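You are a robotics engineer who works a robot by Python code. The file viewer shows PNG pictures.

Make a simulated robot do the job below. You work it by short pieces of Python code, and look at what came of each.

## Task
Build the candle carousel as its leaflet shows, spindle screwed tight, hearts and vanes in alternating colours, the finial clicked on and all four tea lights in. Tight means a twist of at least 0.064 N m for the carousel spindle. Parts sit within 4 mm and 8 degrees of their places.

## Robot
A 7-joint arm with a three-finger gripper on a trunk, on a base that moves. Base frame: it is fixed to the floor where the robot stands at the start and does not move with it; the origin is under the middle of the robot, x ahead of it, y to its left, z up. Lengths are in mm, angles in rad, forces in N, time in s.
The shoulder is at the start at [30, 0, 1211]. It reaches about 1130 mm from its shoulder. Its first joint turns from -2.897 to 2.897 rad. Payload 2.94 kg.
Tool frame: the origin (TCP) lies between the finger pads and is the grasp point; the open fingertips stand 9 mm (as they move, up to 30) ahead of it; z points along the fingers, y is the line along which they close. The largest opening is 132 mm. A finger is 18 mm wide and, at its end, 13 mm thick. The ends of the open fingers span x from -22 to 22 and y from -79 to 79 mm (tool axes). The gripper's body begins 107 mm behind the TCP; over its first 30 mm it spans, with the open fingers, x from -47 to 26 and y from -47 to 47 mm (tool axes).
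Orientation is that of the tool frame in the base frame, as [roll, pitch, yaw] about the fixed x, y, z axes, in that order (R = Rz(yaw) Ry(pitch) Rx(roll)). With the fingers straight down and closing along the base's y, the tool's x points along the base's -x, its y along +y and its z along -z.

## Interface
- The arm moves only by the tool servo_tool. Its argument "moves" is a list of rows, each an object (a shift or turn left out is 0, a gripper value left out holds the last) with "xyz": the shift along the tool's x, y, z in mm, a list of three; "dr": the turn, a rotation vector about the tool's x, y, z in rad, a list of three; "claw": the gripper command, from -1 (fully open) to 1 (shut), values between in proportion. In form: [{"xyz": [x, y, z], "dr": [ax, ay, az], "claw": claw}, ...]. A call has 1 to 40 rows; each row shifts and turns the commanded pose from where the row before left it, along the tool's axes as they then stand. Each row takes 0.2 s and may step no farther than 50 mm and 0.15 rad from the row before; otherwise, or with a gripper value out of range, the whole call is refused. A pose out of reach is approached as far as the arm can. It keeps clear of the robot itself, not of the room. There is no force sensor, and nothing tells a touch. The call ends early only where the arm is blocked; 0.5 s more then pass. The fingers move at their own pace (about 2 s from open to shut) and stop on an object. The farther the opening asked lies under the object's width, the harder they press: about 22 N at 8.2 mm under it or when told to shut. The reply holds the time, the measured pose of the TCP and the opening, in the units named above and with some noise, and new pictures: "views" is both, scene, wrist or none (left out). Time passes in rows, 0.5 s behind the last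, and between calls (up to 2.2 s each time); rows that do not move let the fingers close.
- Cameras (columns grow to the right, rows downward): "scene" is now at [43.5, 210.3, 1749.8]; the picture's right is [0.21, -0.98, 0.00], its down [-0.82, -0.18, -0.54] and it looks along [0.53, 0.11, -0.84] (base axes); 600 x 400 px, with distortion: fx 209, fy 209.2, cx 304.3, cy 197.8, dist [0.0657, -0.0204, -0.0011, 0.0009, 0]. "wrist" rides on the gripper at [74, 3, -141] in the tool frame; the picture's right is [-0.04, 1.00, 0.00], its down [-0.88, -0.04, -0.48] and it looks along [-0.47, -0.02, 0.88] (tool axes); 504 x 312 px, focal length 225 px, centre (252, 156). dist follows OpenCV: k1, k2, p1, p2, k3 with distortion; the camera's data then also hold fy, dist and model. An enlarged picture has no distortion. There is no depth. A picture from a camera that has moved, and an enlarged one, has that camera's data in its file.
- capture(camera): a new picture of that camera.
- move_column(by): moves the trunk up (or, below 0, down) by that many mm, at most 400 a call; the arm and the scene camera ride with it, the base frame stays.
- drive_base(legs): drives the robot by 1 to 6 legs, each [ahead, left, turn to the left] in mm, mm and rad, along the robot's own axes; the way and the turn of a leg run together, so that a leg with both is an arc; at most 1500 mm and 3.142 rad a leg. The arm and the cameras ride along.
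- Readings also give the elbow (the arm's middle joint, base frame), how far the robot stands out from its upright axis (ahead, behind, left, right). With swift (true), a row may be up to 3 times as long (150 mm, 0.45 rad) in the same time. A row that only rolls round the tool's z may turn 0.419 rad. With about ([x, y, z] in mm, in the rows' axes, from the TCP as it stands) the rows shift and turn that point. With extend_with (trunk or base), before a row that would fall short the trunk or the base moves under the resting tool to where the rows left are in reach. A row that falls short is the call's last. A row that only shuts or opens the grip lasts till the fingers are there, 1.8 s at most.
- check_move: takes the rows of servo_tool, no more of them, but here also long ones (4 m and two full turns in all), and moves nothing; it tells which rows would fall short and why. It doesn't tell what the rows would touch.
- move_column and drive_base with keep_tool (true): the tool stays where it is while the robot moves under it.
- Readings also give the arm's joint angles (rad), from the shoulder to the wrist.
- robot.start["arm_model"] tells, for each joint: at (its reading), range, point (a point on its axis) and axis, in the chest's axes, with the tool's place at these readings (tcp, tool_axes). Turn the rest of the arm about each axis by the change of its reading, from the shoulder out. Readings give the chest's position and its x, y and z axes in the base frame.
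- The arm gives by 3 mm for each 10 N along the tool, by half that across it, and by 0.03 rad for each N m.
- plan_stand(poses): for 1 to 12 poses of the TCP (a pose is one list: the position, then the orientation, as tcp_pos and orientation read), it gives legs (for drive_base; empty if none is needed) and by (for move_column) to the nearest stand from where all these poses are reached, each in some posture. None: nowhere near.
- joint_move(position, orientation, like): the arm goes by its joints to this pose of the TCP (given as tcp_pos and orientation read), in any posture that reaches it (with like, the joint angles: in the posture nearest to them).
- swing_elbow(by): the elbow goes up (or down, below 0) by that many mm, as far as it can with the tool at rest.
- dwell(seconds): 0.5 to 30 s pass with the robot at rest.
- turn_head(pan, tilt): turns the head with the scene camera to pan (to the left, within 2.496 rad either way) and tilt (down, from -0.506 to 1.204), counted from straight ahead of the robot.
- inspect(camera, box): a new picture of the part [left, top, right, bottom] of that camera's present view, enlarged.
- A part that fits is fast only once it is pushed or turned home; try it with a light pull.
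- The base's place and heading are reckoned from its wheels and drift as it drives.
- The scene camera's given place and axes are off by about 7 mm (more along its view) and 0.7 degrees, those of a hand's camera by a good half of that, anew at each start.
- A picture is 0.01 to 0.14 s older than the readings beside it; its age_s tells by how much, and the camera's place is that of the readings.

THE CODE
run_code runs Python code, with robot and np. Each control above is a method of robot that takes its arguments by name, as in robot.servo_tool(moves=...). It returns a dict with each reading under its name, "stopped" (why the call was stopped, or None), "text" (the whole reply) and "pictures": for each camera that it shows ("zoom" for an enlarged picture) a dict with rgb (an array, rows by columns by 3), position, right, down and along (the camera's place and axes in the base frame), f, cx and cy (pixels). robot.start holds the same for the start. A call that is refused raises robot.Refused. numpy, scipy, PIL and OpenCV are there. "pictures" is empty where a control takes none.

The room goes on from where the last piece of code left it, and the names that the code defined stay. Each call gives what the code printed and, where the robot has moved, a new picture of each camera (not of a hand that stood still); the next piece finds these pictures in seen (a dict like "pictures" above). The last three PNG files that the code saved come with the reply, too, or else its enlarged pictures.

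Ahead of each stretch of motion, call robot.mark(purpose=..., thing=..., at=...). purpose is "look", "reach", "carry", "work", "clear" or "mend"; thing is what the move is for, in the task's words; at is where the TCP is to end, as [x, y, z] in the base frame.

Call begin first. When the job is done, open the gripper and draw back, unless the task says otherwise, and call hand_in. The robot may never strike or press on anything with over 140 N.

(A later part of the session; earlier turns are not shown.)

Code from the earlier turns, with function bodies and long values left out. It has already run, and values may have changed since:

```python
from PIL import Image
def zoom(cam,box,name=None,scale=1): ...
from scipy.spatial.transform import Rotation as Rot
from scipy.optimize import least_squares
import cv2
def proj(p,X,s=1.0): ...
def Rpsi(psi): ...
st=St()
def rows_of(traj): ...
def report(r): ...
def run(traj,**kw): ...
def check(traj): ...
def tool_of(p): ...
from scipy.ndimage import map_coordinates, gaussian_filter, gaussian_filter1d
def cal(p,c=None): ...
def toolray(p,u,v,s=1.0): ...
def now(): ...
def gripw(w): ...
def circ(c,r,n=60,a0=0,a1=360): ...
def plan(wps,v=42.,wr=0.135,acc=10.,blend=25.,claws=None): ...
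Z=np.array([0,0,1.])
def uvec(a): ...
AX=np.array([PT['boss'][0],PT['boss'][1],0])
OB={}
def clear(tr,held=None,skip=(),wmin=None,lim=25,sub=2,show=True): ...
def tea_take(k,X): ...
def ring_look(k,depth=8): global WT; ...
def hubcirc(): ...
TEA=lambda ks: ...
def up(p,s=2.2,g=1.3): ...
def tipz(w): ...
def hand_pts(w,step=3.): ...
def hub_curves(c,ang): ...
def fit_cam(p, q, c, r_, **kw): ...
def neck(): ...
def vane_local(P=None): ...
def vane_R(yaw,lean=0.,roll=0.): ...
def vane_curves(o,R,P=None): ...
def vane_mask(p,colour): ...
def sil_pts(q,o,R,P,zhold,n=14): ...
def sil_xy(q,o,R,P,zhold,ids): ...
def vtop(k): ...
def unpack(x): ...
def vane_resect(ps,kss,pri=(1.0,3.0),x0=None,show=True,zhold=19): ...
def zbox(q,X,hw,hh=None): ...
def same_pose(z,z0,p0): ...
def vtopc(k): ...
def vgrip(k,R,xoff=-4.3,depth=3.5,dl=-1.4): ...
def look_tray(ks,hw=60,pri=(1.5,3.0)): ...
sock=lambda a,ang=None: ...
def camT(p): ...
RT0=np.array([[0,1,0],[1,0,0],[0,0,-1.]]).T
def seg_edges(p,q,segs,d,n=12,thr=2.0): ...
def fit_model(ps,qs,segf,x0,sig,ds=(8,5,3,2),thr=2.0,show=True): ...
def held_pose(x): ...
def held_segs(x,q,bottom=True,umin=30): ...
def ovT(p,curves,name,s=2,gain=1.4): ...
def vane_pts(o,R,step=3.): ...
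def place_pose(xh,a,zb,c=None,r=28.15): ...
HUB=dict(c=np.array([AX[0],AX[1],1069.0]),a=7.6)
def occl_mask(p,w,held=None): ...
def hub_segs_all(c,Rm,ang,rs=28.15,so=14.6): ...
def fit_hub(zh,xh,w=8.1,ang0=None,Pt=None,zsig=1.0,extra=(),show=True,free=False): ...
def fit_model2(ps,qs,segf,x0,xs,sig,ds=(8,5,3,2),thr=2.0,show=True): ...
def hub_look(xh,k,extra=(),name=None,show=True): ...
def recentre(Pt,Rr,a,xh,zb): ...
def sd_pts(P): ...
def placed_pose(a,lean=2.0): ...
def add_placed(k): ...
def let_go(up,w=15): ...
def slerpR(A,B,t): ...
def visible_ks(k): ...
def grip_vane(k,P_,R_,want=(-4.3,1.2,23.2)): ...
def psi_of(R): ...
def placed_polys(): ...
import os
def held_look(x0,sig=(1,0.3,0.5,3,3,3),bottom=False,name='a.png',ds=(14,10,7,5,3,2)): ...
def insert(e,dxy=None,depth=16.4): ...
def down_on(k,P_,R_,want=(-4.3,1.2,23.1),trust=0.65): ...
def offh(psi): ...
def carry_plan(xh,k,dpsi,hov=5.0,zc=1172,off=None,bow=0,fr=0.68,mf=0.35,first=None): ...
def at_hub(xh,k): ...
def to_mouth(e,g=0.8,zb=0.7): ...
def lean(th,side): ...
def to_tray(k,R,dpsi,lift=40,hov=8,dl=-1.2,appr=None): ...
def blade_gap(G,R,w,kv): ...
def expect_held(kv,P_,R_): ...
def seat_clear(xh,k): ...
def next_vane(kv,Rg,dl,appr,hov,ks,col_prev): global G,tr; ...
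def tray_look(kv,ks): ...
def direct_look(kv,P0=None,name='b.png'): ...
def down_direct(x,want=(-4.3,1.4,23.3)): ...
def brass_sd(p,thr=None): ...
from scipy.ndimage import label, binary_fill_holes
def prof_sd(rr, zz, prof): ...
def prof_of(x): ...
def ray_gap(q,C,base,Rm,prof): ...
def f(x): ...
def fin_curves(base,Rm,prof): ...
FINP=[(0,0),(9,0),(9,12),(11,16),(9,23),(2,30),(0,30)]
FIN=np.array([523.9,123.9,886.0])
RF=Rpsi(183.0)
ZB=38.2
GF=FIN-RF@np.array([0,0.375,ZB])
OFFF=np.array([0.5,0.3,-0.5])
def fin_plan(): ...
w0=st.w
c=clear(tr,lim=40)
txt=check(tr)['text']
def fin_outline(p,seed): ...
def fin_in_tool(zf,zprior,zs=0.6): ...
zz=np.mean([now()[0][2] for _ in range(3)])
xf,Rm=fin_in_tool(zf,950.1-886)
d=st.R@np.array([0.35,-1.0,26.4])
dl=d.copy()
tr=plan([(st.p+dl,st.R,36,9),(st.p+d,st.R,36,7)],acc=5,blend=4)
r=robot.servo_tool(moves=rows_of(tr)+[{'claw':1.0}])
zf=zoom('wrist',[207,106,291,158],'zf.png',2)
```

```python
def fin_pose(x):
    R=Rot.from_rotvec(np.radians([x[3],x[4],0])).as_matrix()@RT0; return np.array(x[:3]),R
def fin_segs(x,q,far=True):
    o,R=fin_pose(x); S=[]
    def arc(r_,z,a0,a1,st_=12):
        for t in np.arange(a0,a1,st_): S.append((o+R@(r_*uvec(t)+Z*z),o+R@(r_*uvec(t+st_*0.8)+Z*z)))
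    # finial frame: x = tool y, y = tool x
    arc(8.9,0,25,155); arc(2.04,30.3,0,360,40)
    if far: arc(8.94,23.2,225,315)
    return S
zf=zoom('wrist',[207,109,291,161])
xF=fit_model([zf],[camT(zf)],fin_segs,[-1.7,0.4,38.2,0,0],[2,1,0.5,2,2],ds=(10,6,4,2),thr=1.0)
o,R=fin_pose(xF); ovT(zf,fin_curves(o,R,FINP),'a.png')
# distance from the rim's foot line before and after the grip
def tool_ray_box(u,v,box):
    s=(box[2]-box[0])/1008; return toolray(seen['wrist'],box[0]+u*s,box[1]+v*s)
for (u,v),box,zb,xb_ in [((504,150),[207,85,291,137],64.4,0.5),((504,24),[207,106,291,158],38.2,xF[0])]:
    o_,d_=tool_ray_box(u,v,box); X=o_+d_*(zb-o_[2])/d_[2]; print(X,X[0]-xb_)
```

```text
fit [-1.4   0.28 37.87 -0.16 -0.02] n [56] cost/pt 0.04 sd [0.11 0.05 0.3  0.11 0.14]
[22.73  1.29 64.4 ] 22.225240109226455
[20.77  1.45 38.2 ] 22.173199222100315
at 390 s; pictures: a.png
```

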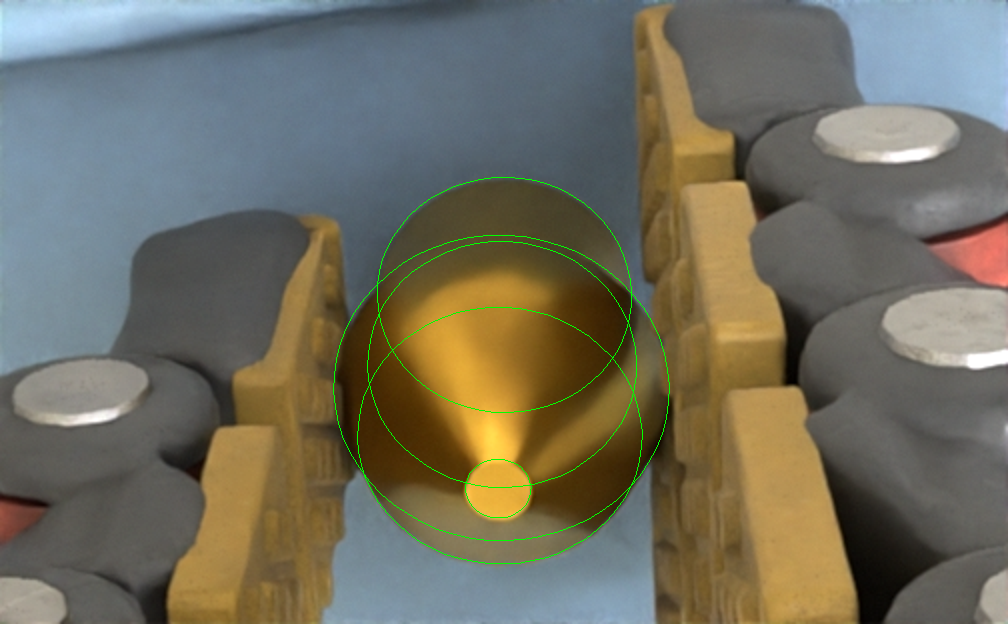

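```python
OB.pop('fin')
def fin_pts(o,R): return np.vstack([circ(np.array([0,0,z]),np.interp(z,[0,12,16,23,30],[9,9,11,9,2]),24) for z in np.arange(0,31,2.)])@R.T+o
HF=fin_pts(o,R)
Pf=np.r_[AX[:2],1091.9+24]-RF@o; Pc=Pf-offh(183); print(Pf,Pc)
robot.mark(purpose='carry',thing='finial',at=[float(v) for v in np.r_[Pf[:2],1081.8+o[2]]])
tr=plan([(st.p+Z*60,RF,0,30),(np.r_[st.p[:2]*0.62+Pc[:2]*0.38,1172],RF,0),(Pc+Z*20,RF,0),(Pc,RF,0,10)],blend=[30,100,16],acc=9)
c=clear(tr,held=HF,lim=45); txt=check(tr)['text']
assert 'short' not in txt and all(v[0]>15 for n,v in c.items() if v[1]>0)
run(tr)
zf=zoom('wrist',[207,109,291,161])
xF2=fit_model([zf],[camT(zf)],fin_segs,xF,[1,0.5,0.3,3,2],ds=(10,6,4,2),thr=1.0)
zt=zoom('wrist',[205,90,293,145],'zt.png',2)
ovT(zf,fin_curves(*fin_pose(xF2),FINP),'a.png',gain=1.1)
```

```text
[ 456.68  452.99 1153.77] [ 455.85  452.35 1155.37]
rows 19 clearance {'tray': (1.6, 0), 'tube': (26.0, 18), 'pv5': (30.8, 18), 'pv3': (31.1, 18), 'pv7': (31.3, 18), 'pv1': (31.6, 18), 'pv4': (32.1, 18), 'pv6': (32.2, 18), 'pv2': (32.8, 18), 'pv0': (32.8, 18)}
every row is in reach
t 394.0 tcp [ 455.1  456.3 1154.5] err [-0.75  3.95 -0.87] rot err(deg) [-0.26 -0.07 -0.27] psi -177.3 w 21.0 J [-0.67 -0.09  0.57  1.67 -0.    1.    0.62] stopped None
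fit [-1.37  0.29 37.79 -0.21 -0.09] n [56] cost/pt 0.04 sd [0.09 0.05 0.23 0.11 0.13]
at 394 s; pictures: scene, wrist, zt.png, a.png
```

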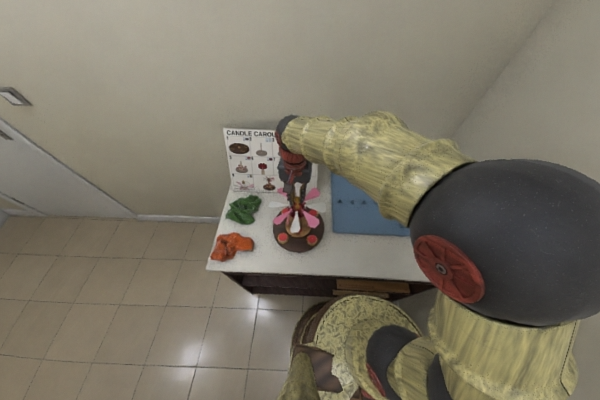

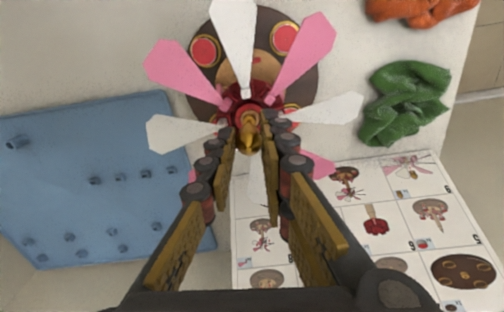

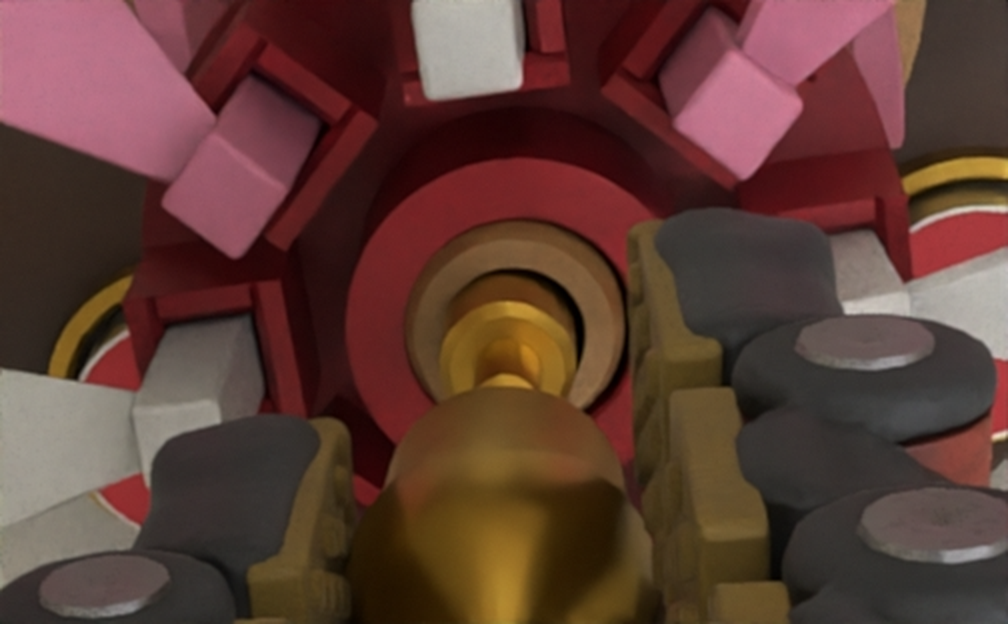

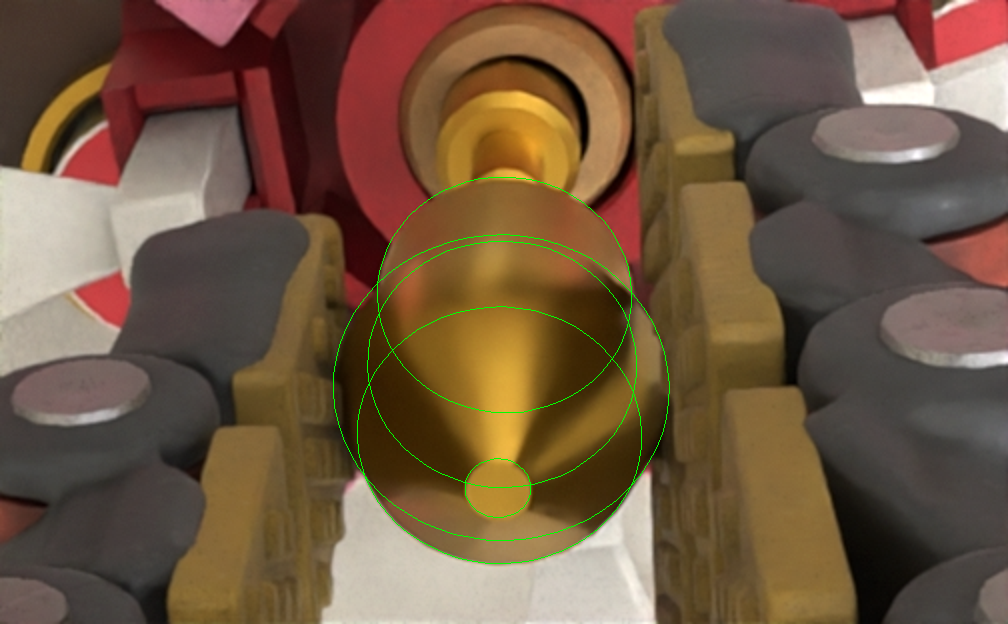

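```python
xF=(xF+xF2)/2; oF,RFin=fin_pose(xF)
def hub_spindle(name='a.png',spindle=True):
    pw=robot.capture(camera='wrist')['pictures']['wrist']; q0=cal(pw)
    zh=zoom('wrist',zbox(q0,HUB['c']+np.array([2,2,0]),58)); Pr,Rr=tool_of(zh); P0=Pr-np.array([1.0,3.0,0.5])
    finw=fin_pts(oF,RFin)@Rr.T+P0
    Pt,Rr,x,S=fit_hub(zh,None,w=21,Pt=P0,extra=placed_polys()+[finw],zsig=0.7)
    out=[(s,'lime') for s in S]; c=None
    if spindle:
        zt=zoom('wrist',[207,95,291,147]); q=camT(zt); psi=psi_of(Rr)
        def segs(y,q):
            S=[]
            for r_,z,half in [(y[2],1080.8,SPH),(y[2]-1.0,1081.8,SPH-15)]:
                for t in np.arange(psi-half,psi+half-5,12): S.append((Rr.T@(np.r_[AX[:2]+y[:2],z]+r_*uvec(t)-Pt),Rr.T@(np.r_[AX[:2]+y[:2],z]+r_*uvec(t+10)-Pt)))
            return S
        y=fit_model([zt],[q],lambda y,q:segs(y,q)[:len(np.arange(-SPH,SPH-5,12))],[0,0,6.0],[1,1,0.15],ds=(8,5,3,2),thr=1.0)
        c=AX[:2]+y[:2]
        ovT(zt,[(np.array(s),'cyan') for s in segs(y,q)]+[((circ(np.r_[c,1090.9],3)-Pt)@Rr,'yellow'),((circ(np.r_[c,1081.8],3)-Pt)@Rr,'yellow')]+out,'b.png',gain=1.1)
    ovT(zh,out,name,gain=1.2)
    b=Pt+Rr@oF; print('tool',Pt,'minus cmd',Pt-st.p,'hub angle %.2f'%x[3],'finial base',b,'spindle',c)
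    return Pt,Rr,b,c
SPH=100
res=[hub_spindle() for _ in range(2)]
for Pt,Rr,b,c in res: print('base - axis',b[:2]-c,'above tip',b[2]-1091.9,'tilt',np.degrees((Rr@RFin)[:2,2]))
```

```text
fit [-0.15 -0.33 -0.39  8.06 28.32 14.64] n [114] cost/pt 0.11 sd [0.13 0.04 0.45 0.08 0.03 0.03]
fit [-0.08 -1.05  5.99] n [34] cost/pt 0.10 sd [0.06 0.04 0.05]
tool [ 454.15  452.27 1153.47] minus cmd [-1.69 -0.07 -1.89] hub angle 8.06 finial base [ 455.56  452.46 1115.64] spindle [457.98 452.29]
fit [-0.15 -0.33 -0.41  8.03 28.33 14.63] n [114] cost/pt 0.11 sd [0.13 0.04 0.45 0.08 0.03 0.03]
fit [-0.07 -1.06  6.  ] n [34] cost/pt 0.09 sd [0.06 0.04 0.04]
tool [ 454.16  452.27 1153.45] minus cmd [-1.69 -0.07 -1.91] hub angle 8.03 finial base [ 455.56  452.46 1115.62] spindle [457.99 452.28]
base - axis [-2.42  0.18] above tip 23.741409545345732 tilt [-0.1   0.05]
base - axis [-2.43  0.19] above tip 23.722217941001873 tilt [-0.1   0.05]
at 394 s; pictures: b.png, a.png
```

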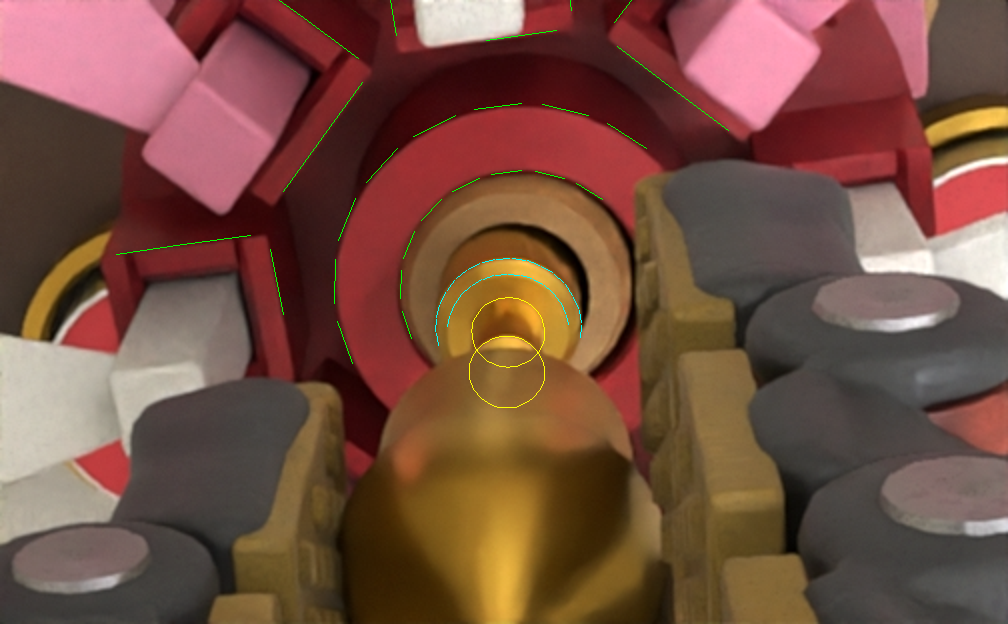

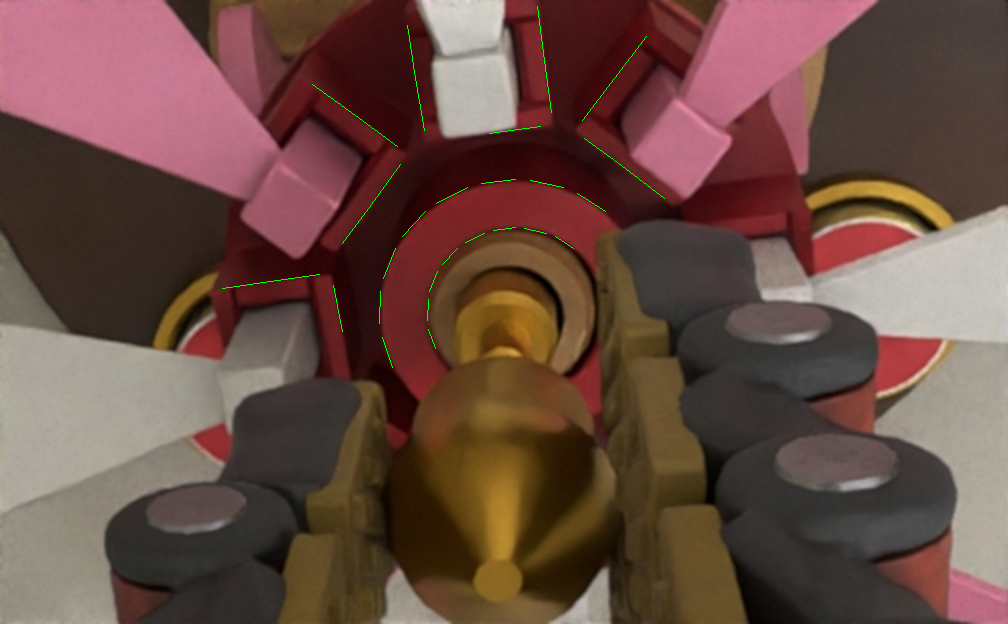

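```python
SPC=np.array([457.985,452.285])
d=np.array([1.3,-0.15,-22.0])
run(plan([(st.p+d*np.array([1,1,0.4]),st.R,0,8),(st.p+d,st.R,0,6)],acc=4,blend=4))
Pt,Rr,b,c=hub_spindle(spindle=False); print('base - axis',b[:2]-SPC,'above tip',b[2]-1091.9)
zt=zoom('wrist',[207,100,291,152],'zt.png',2)
zs=zoom('scene',[283,185,313,215],'s.png',2)
```

```text
t 395.6 tcp [ 457.1  454.6 1133.5] err [-0.05  2.4   0.13] rot err(deg) [-0.27  0.04 -0.27] psi -177.3 w 21.0 J [-0.67 -0.08  0.59  1.67 -0.    0.95  0.62] stopped None
fit [-0.32 -0.45 -0.14  7.81 28.32 14.64] n [79] cost/pt 0.08 sd [0.16 0.04 0.51 0.08 0.03 0.03]
tool [ 456.13  451.36 1131.24] minus cmd [-1.01 -0.84 -2.13] hub angle 7.81 finial base [ 457.55  451.6  1093.41] spindle None
base - axis [-0.43 -0.69] above tip 1.510914019091615
at 396 s; pictures: scene, wrist, a.png, zt.png, s.png
```

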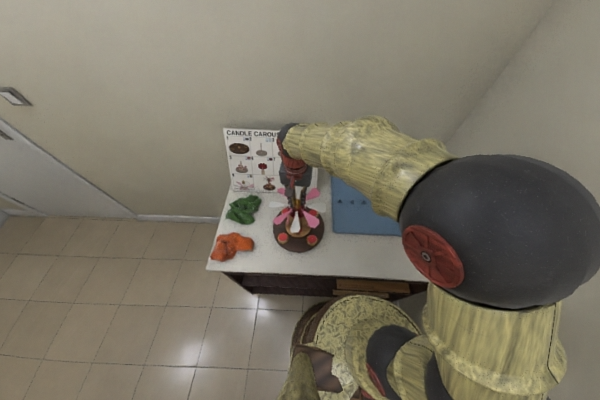

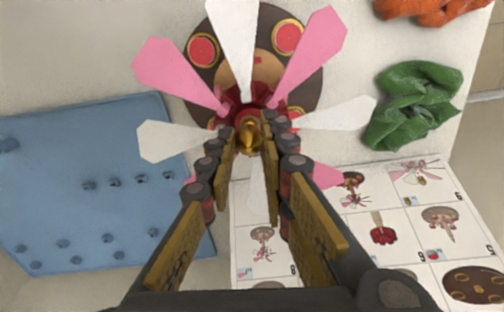

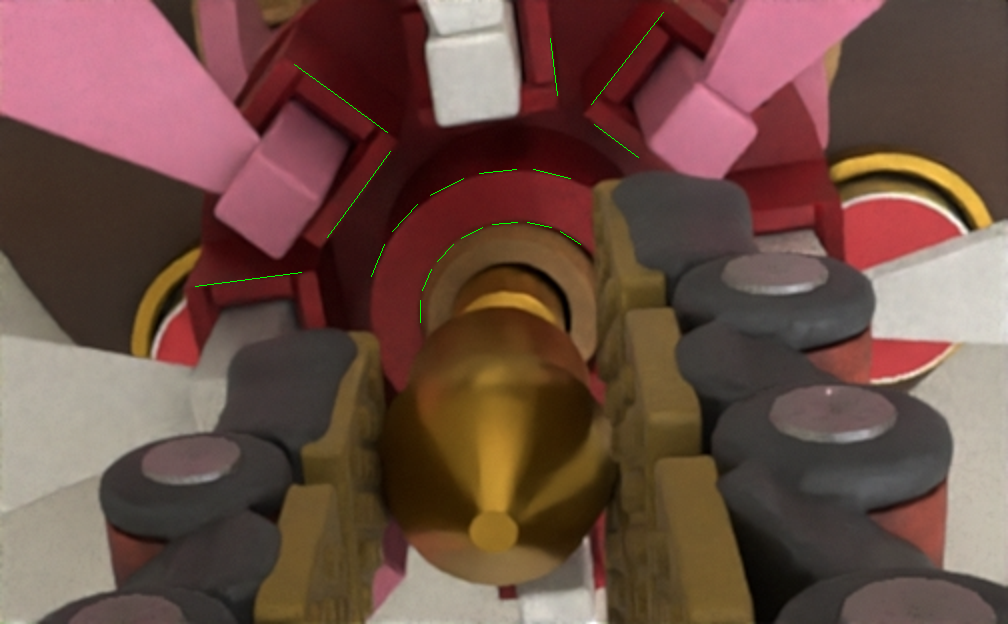

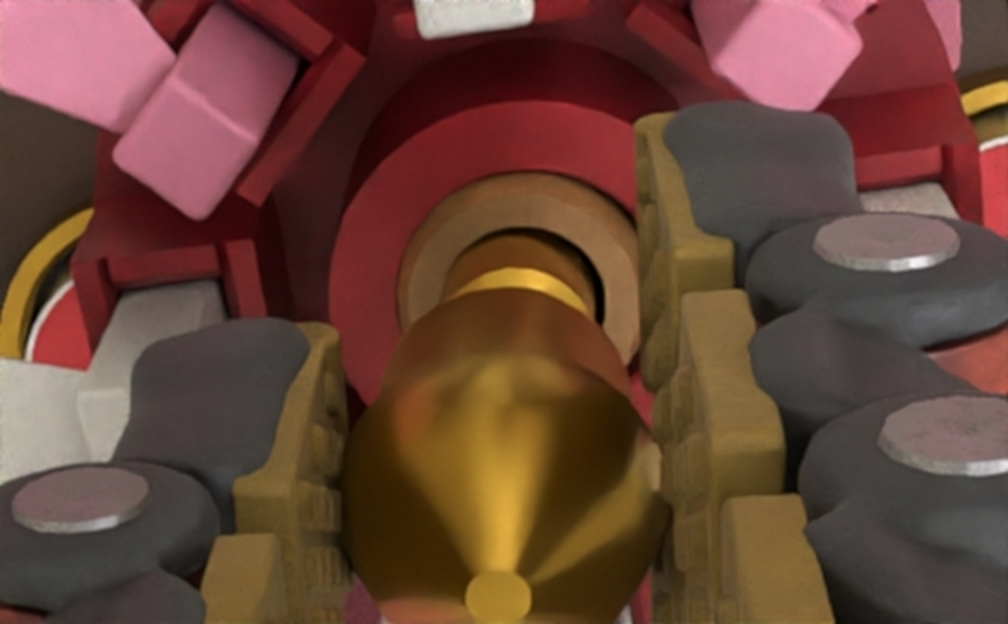

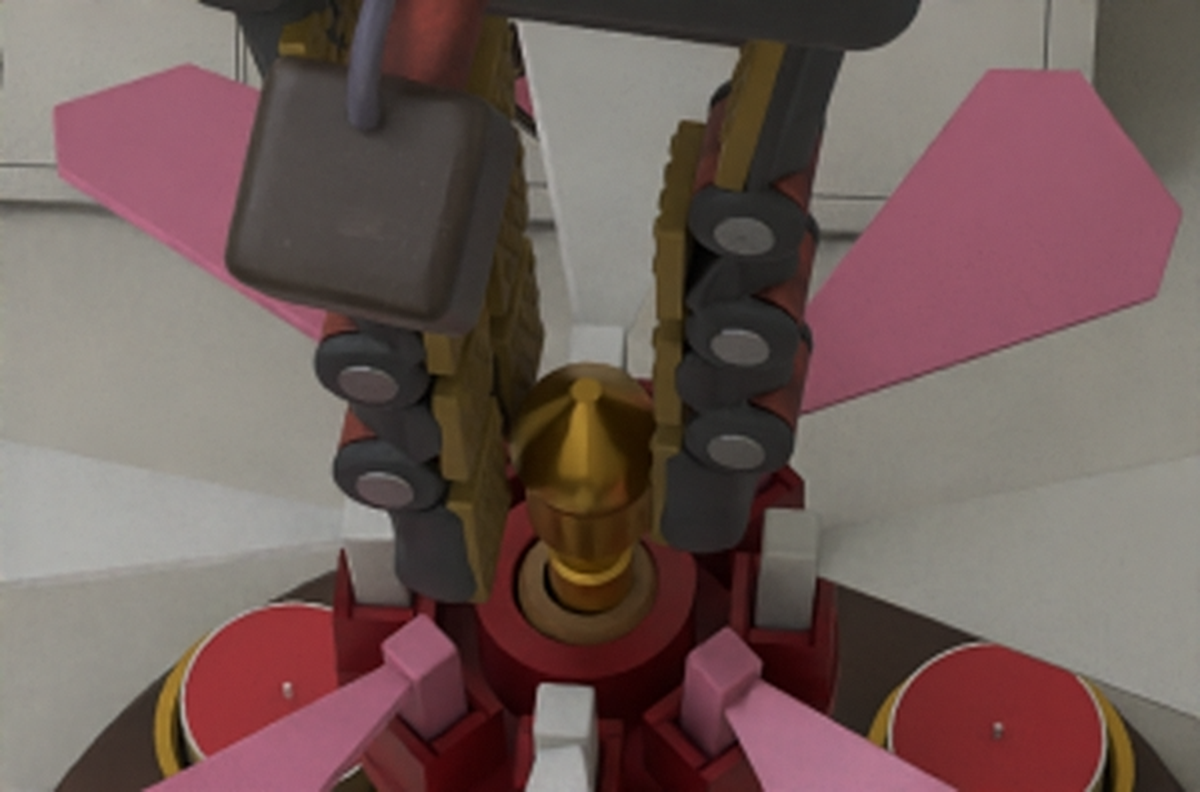

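```python
d=np.array([0.4,0.65,0])
run(plan([(st.p+d-Z*0.8,st.R,0,1.5),(st.p+d-Z*5.0,st.R,0,1.5)],acc=2,blend=0.4))
def fin_state():
    global xF,oF,RFin
    zf=zoom('wrist',[207,109,291,161])
    x=fit_model([zf],[camT(zf)],fin_segs,xF,[0.5,0.5,1.5,3,3],ds=(10,6,4,2),thr=1.0,show=False); print('finial in tool',x,'change',x-xF)
    Pt,Rr,b,c=hub_spindle(spindle=False); os.remove('a.png'); print('base - axis',b[:2]-SPC,'base above shoulder',b[2]-1081.8,'| commanded z',st.p[2])
    zoom('wrist',[207,104,291,156],'zt.png',2); zoom('scene',[283,185,313,215],'s.png',2)
    return Pt,b,x
Pt,b,x=fin_state()
```

```text
t 396.8 tcp [ 458.1  455.9 1126.8] err [ 0.55  3.05 -1.57] rot err(deg) [-0.26 -0.07 -0.27] psi -177.3 w 21.0 J [-0.67 -0.07  0.59  1.68 -0.    0.94  0.62] stopped None
finial in tool [-1.41  0.32 37.63 -0.22 -0.38] change [-0.02  0.03 -0.2  -0.04 -0.32]
fit [-0.5  -1.11 -0.34  7.83 28.31 14.65] n [90] cost/pt 0.08 sd [0.15 0.04 0.5  0.08 0.03 0.03]
tool [ 456.73  452.1  1126.13] minus cmd [-0.81 -0.74 -2.24] hub angle 7.83 finial base [ 458.14  452.3  1088.3 ] spindle None
base - axis [0.16 0.01] base above shoulder 6.500041825601784 | commanded z 1128.3668245411525
at 397 s; pictures: scene, wrist, zt.png, s.png
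```

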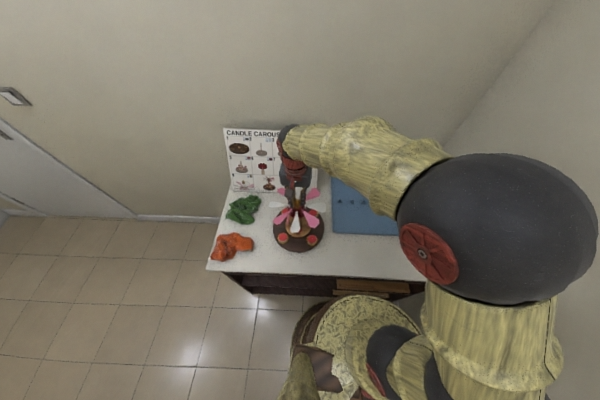

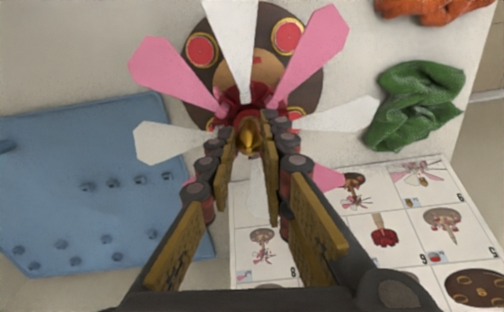

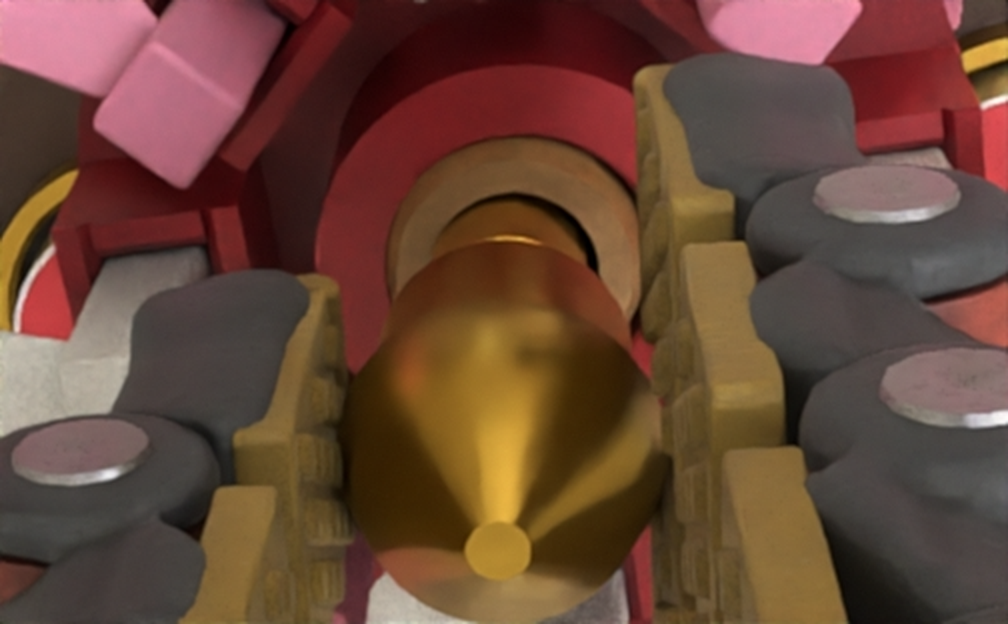

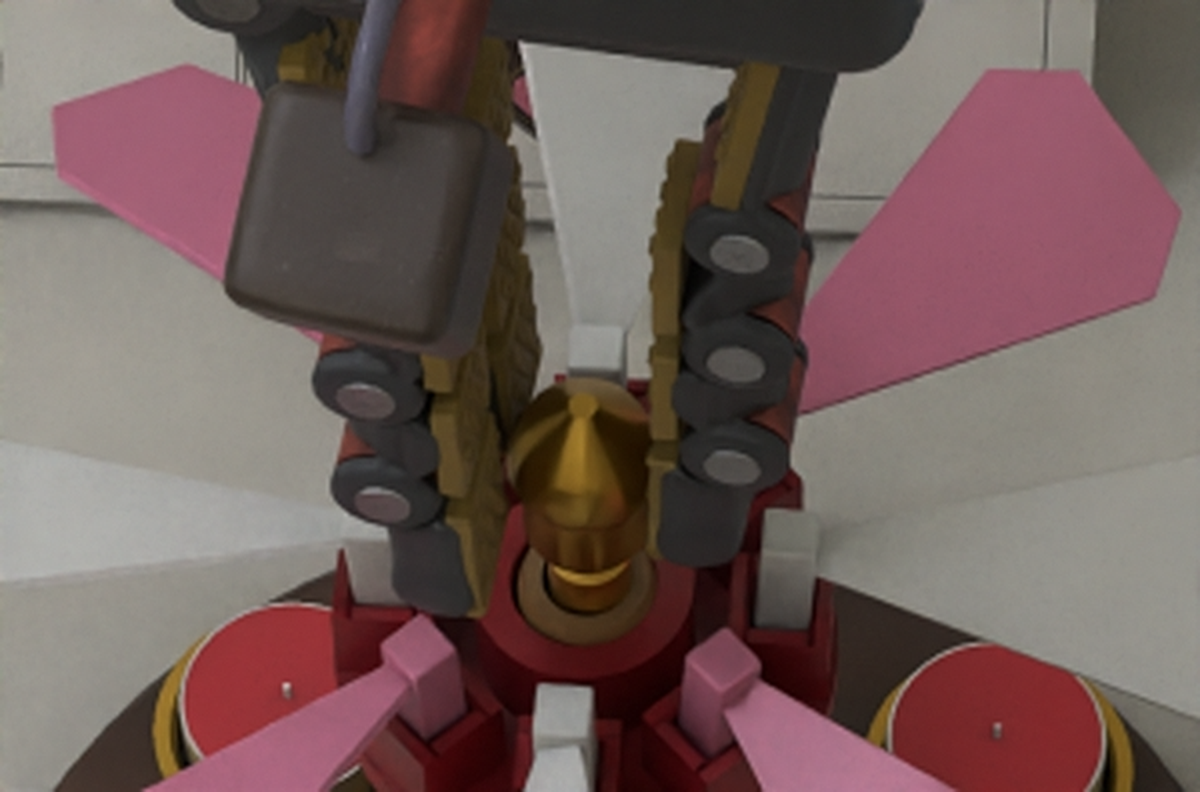

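```python
robot.mark(purpose='work',thing='finial',at=[float(v) for v in np.r_[Pt[:2],1081.8+oF[2]]])
zc0=st.p[2]
run(plan([(st.p-Z*10.5,st.R,0,1.6)],acc=2))
Pt,b,x=fin_state()
```

```text
t 398.4 tcp [ 456.8  455.1 1120.3] err [-0.75  2.25  2.43] rot err(deg) [-0.26 -0.07 -0.27] psi -177.3 w 21.0 J [-0.67 -0.08  0.64  1.65 -0.    0.93  0.62] stopped None
finial in tool [-1.13  0.34 37.31 -0.24 -0.05] change [ 0.26  0.06 -0.52 -0.06  0.01]
fit [ 0.16 -0.83 -0.42  7.81 28.32 14.65] n [71] cost/pt 0.08 sd [0.17 0.05 0.5  0.1  0.03 0.03]
tool [ 456.46  452.12 1119.5 ] minus cmd [-1.08 -0.72  1.63] hub angle 7.81 finial base [ 457.95  452.35 1081.67] spindle None
base - axis [-0.04  0.07] base above shoulder -0.13112590941341296 | commanded z 1117.8668245411525
at 398 s; pictures: scene, wrist, zt.png, s.png
```

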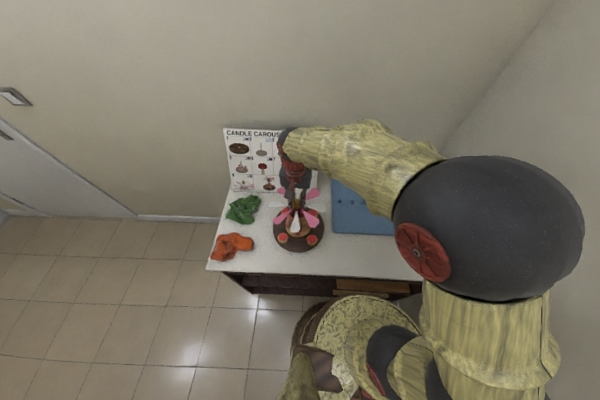

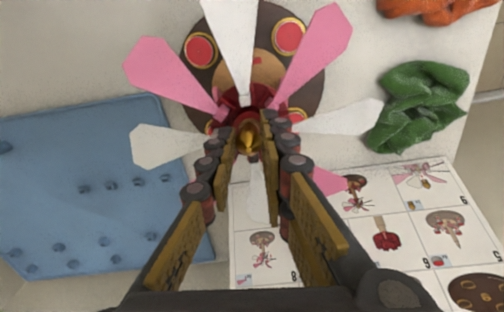

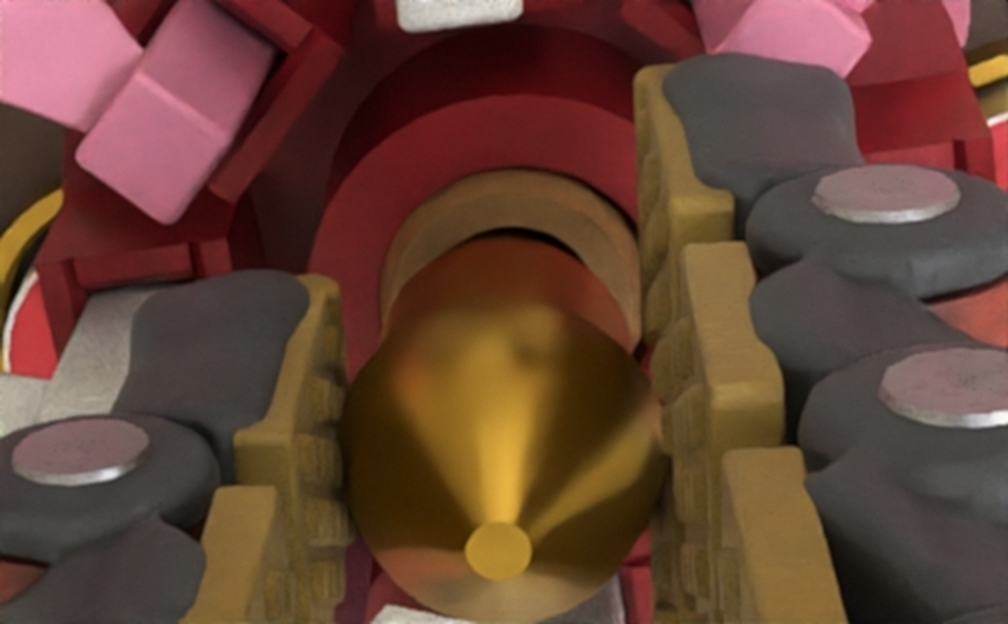

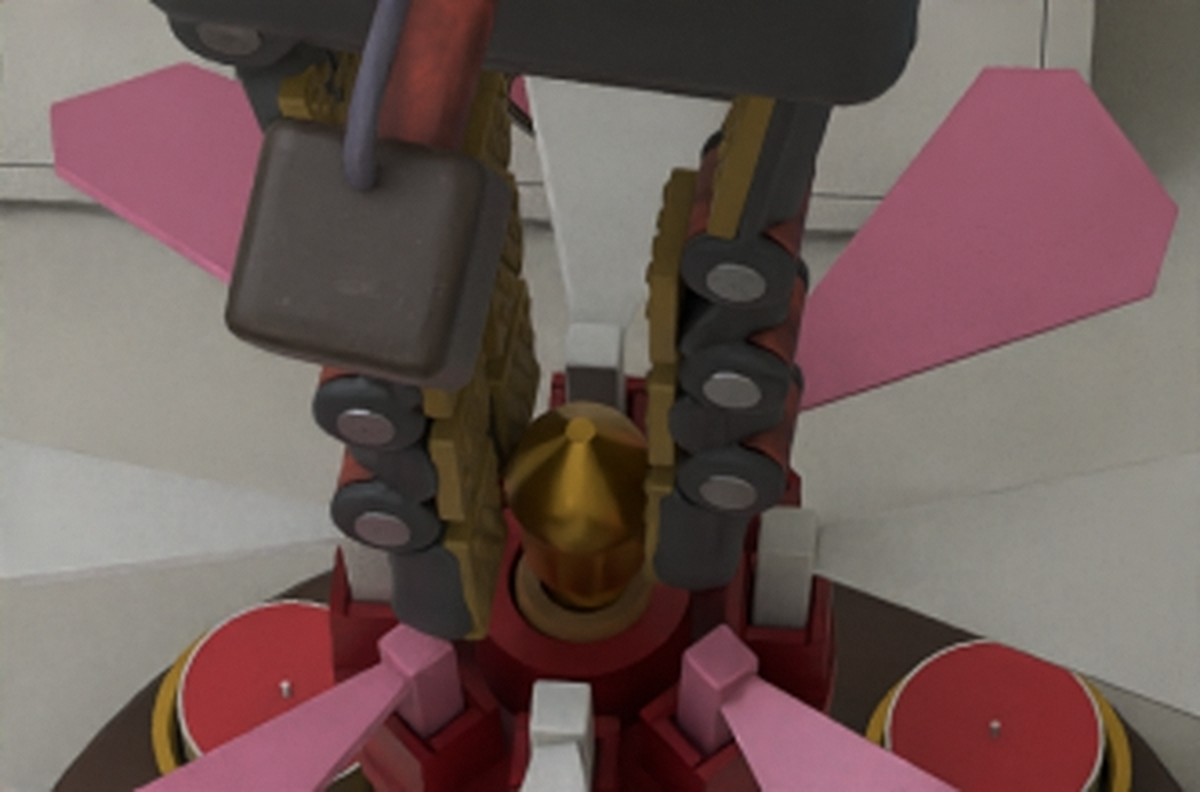

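```python
z_press=zoom('wrist',[190,85,310,159]); z_seat=Pt[2]
run(plan([(st.p+Z*5.9,st.R,0,1.6)],acc=2))
z_pull=zoom('wrist',[190,85,310,159])
Pt,b,x=fin_state()
A=np.asarray(z_press['rgb']).astype(float); B=np.asarray(z_pull['rgb']).astype(float)
Image.fromarray(np.hstack([A,B,np.clip(128+2*(B-A),0,255)]).astype(np.uint8)).save('d.png')
```

```text
t 399.6 tcp [ 456.8  455.  1120.3] err [-0.75  2.15 -3.47] rot err(deg) [-0.27  0.04 -0.27] psi -177.3 w 21.0 J [-0.67 -0.09  0.64  1.66 -0.    0.94  0.62] stopped None
finial in tool [-1.15  0.37 37.37 -0.27 -0.04] change [ 0.24  0.08 -0.46 -0.09  0.02]
fit [ 0.01 -0.86  0.01  7.93 28.31 14.65] n [71] cost/pt 0.08 sd [0.16 0.05 0.49 0.1  0.03 0.03]
tool [ 456.33  452.01 1119.93] minus cmd [-1.22 -0.84 -3.84] hub angle 7.93 finial base [ 457.76  452.22 1082.1 ] spindle None
base - axis [-0.22 -0.06] base above shoulder 0.29933483693525886 | commanded z 1123.7668245411526
at 400 s; pictures: scene, wrist, zt.png, s.png, d.png
```

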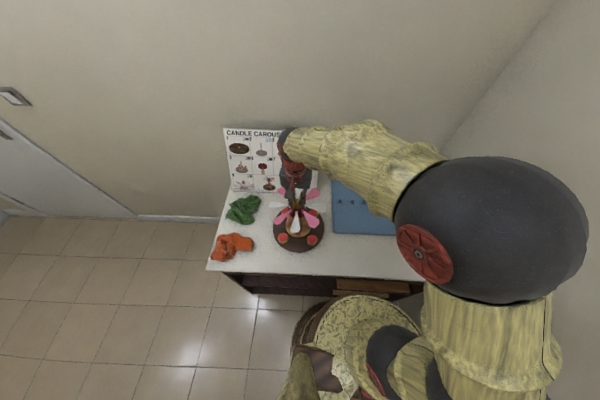

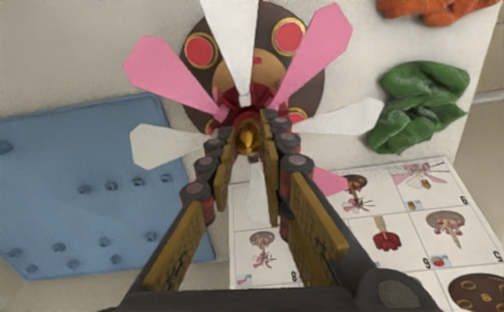

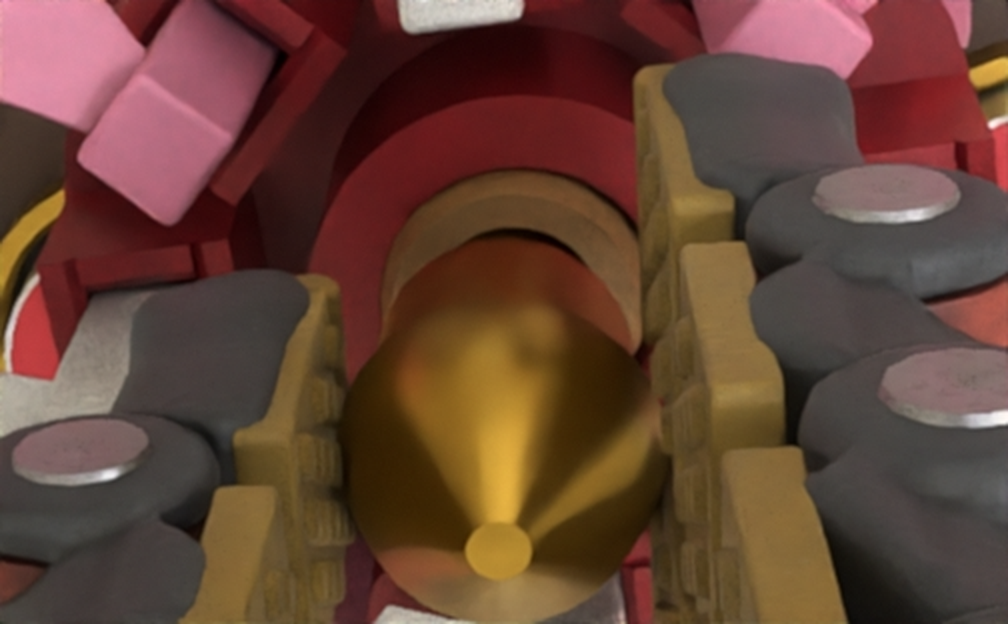

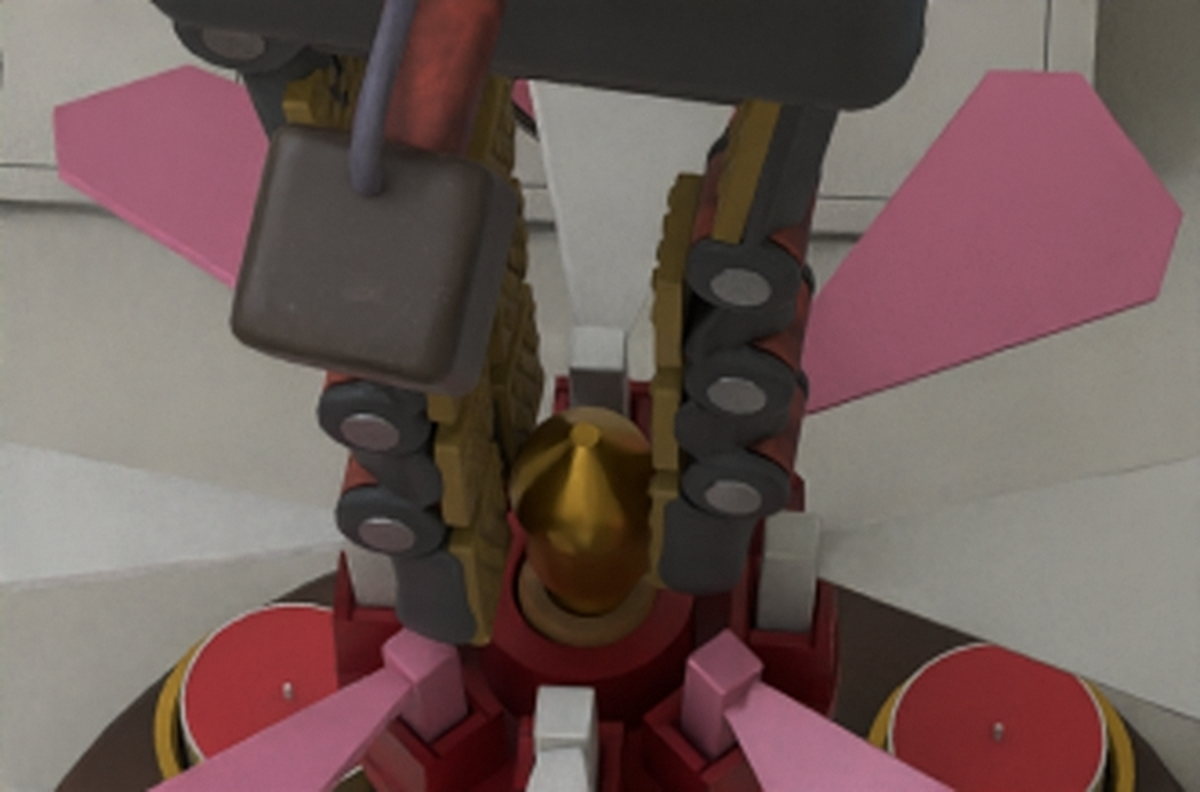

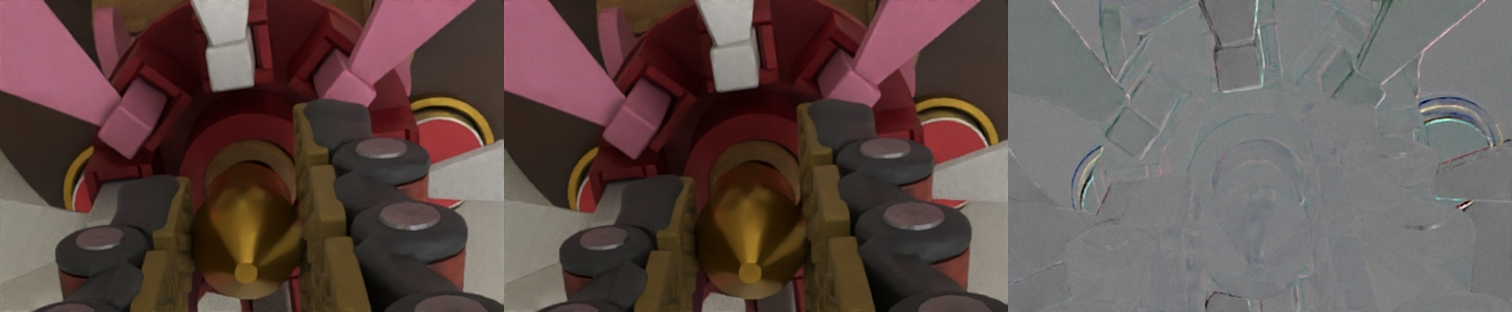

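```python
OB['finp']=sd_pts(fin_pts(np.r_[AX[:2],1081.8],np.eye(3)))
END=np.array([470.,200.,1195.])
def end_plan(): return plan([(st.p+Z*68,st.R,32,20),(END,st.R,90)],blend=[28],acc=10)
w0=st.w; st.w=32; tr=end_plan(); c=clear(tr,lim=40); txt=check(tr)['text']; st.w=w0
print([(round(t[0][2]),t[2]) for t in tr]); assert 'short' not in txt
robot.mark(purpose='clear',thing='finial',at=[float(v) for v in END])
gripw(32)
run(end_plan())
zs=zoom('scene',[255,180,345,250],'s.png',2)
pw=robot.capture(camera='wrist')['pictures']['wrist']; q0=cal(pw)
zw=zoom('wrist',zbox(q0,np.r_[AX[:2],1000],130),'zw.png',2)
zs2=zoom('scene',[283,192,313,222],'s2.png',2)
```

```text
rows 14 clearance {'finp': (5.0, 0), 'pv2': (11.0, 0), 'pv6': (11.0, 0), 'pv3': (11.0, 0), 'pv1': (11.0, 0), 'pv5': (11.6, 0), 'pv7': (13.8, 0), 'tube': (14.0, 0), 'pv0': (14.9, 0), 'pv4': (17.8, 0), 'hubp': (26.2, 0)}
every row is in reach
[(1129, 32), (1143, 32), (1163, 32), (1180, 32), (1189, 32), (1192, 90), (1192, 90), (1193, 90), (1193, 90), (1194, 90), (1194, 90), (1195, 90), (1195, 90), (1195, 90)]
t 400.6 tcp [ 459.5  455.7 1123.2] err [ 1.95  2.85 -0.57] rot err(deg) [-0.33  0.1  -0.27] psi -177.3 w 31.7 J [-0.67 -0.09  0.63  1.65 -0.    0.94  0.62] stopped None
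t 403.8 tcp [ 469.7  202.  1194.6] err [-0.3  2.  -0.4] rot err(deg) [-0.09  0.05  0.01] psi -177.0 w 89.5 J [-0.13 -0.33  0.57  1.84 -0.    1.06  0.08] stopped None
at 404 s; pictures: scene, wrist, s.png, zw.png, s2.png
```

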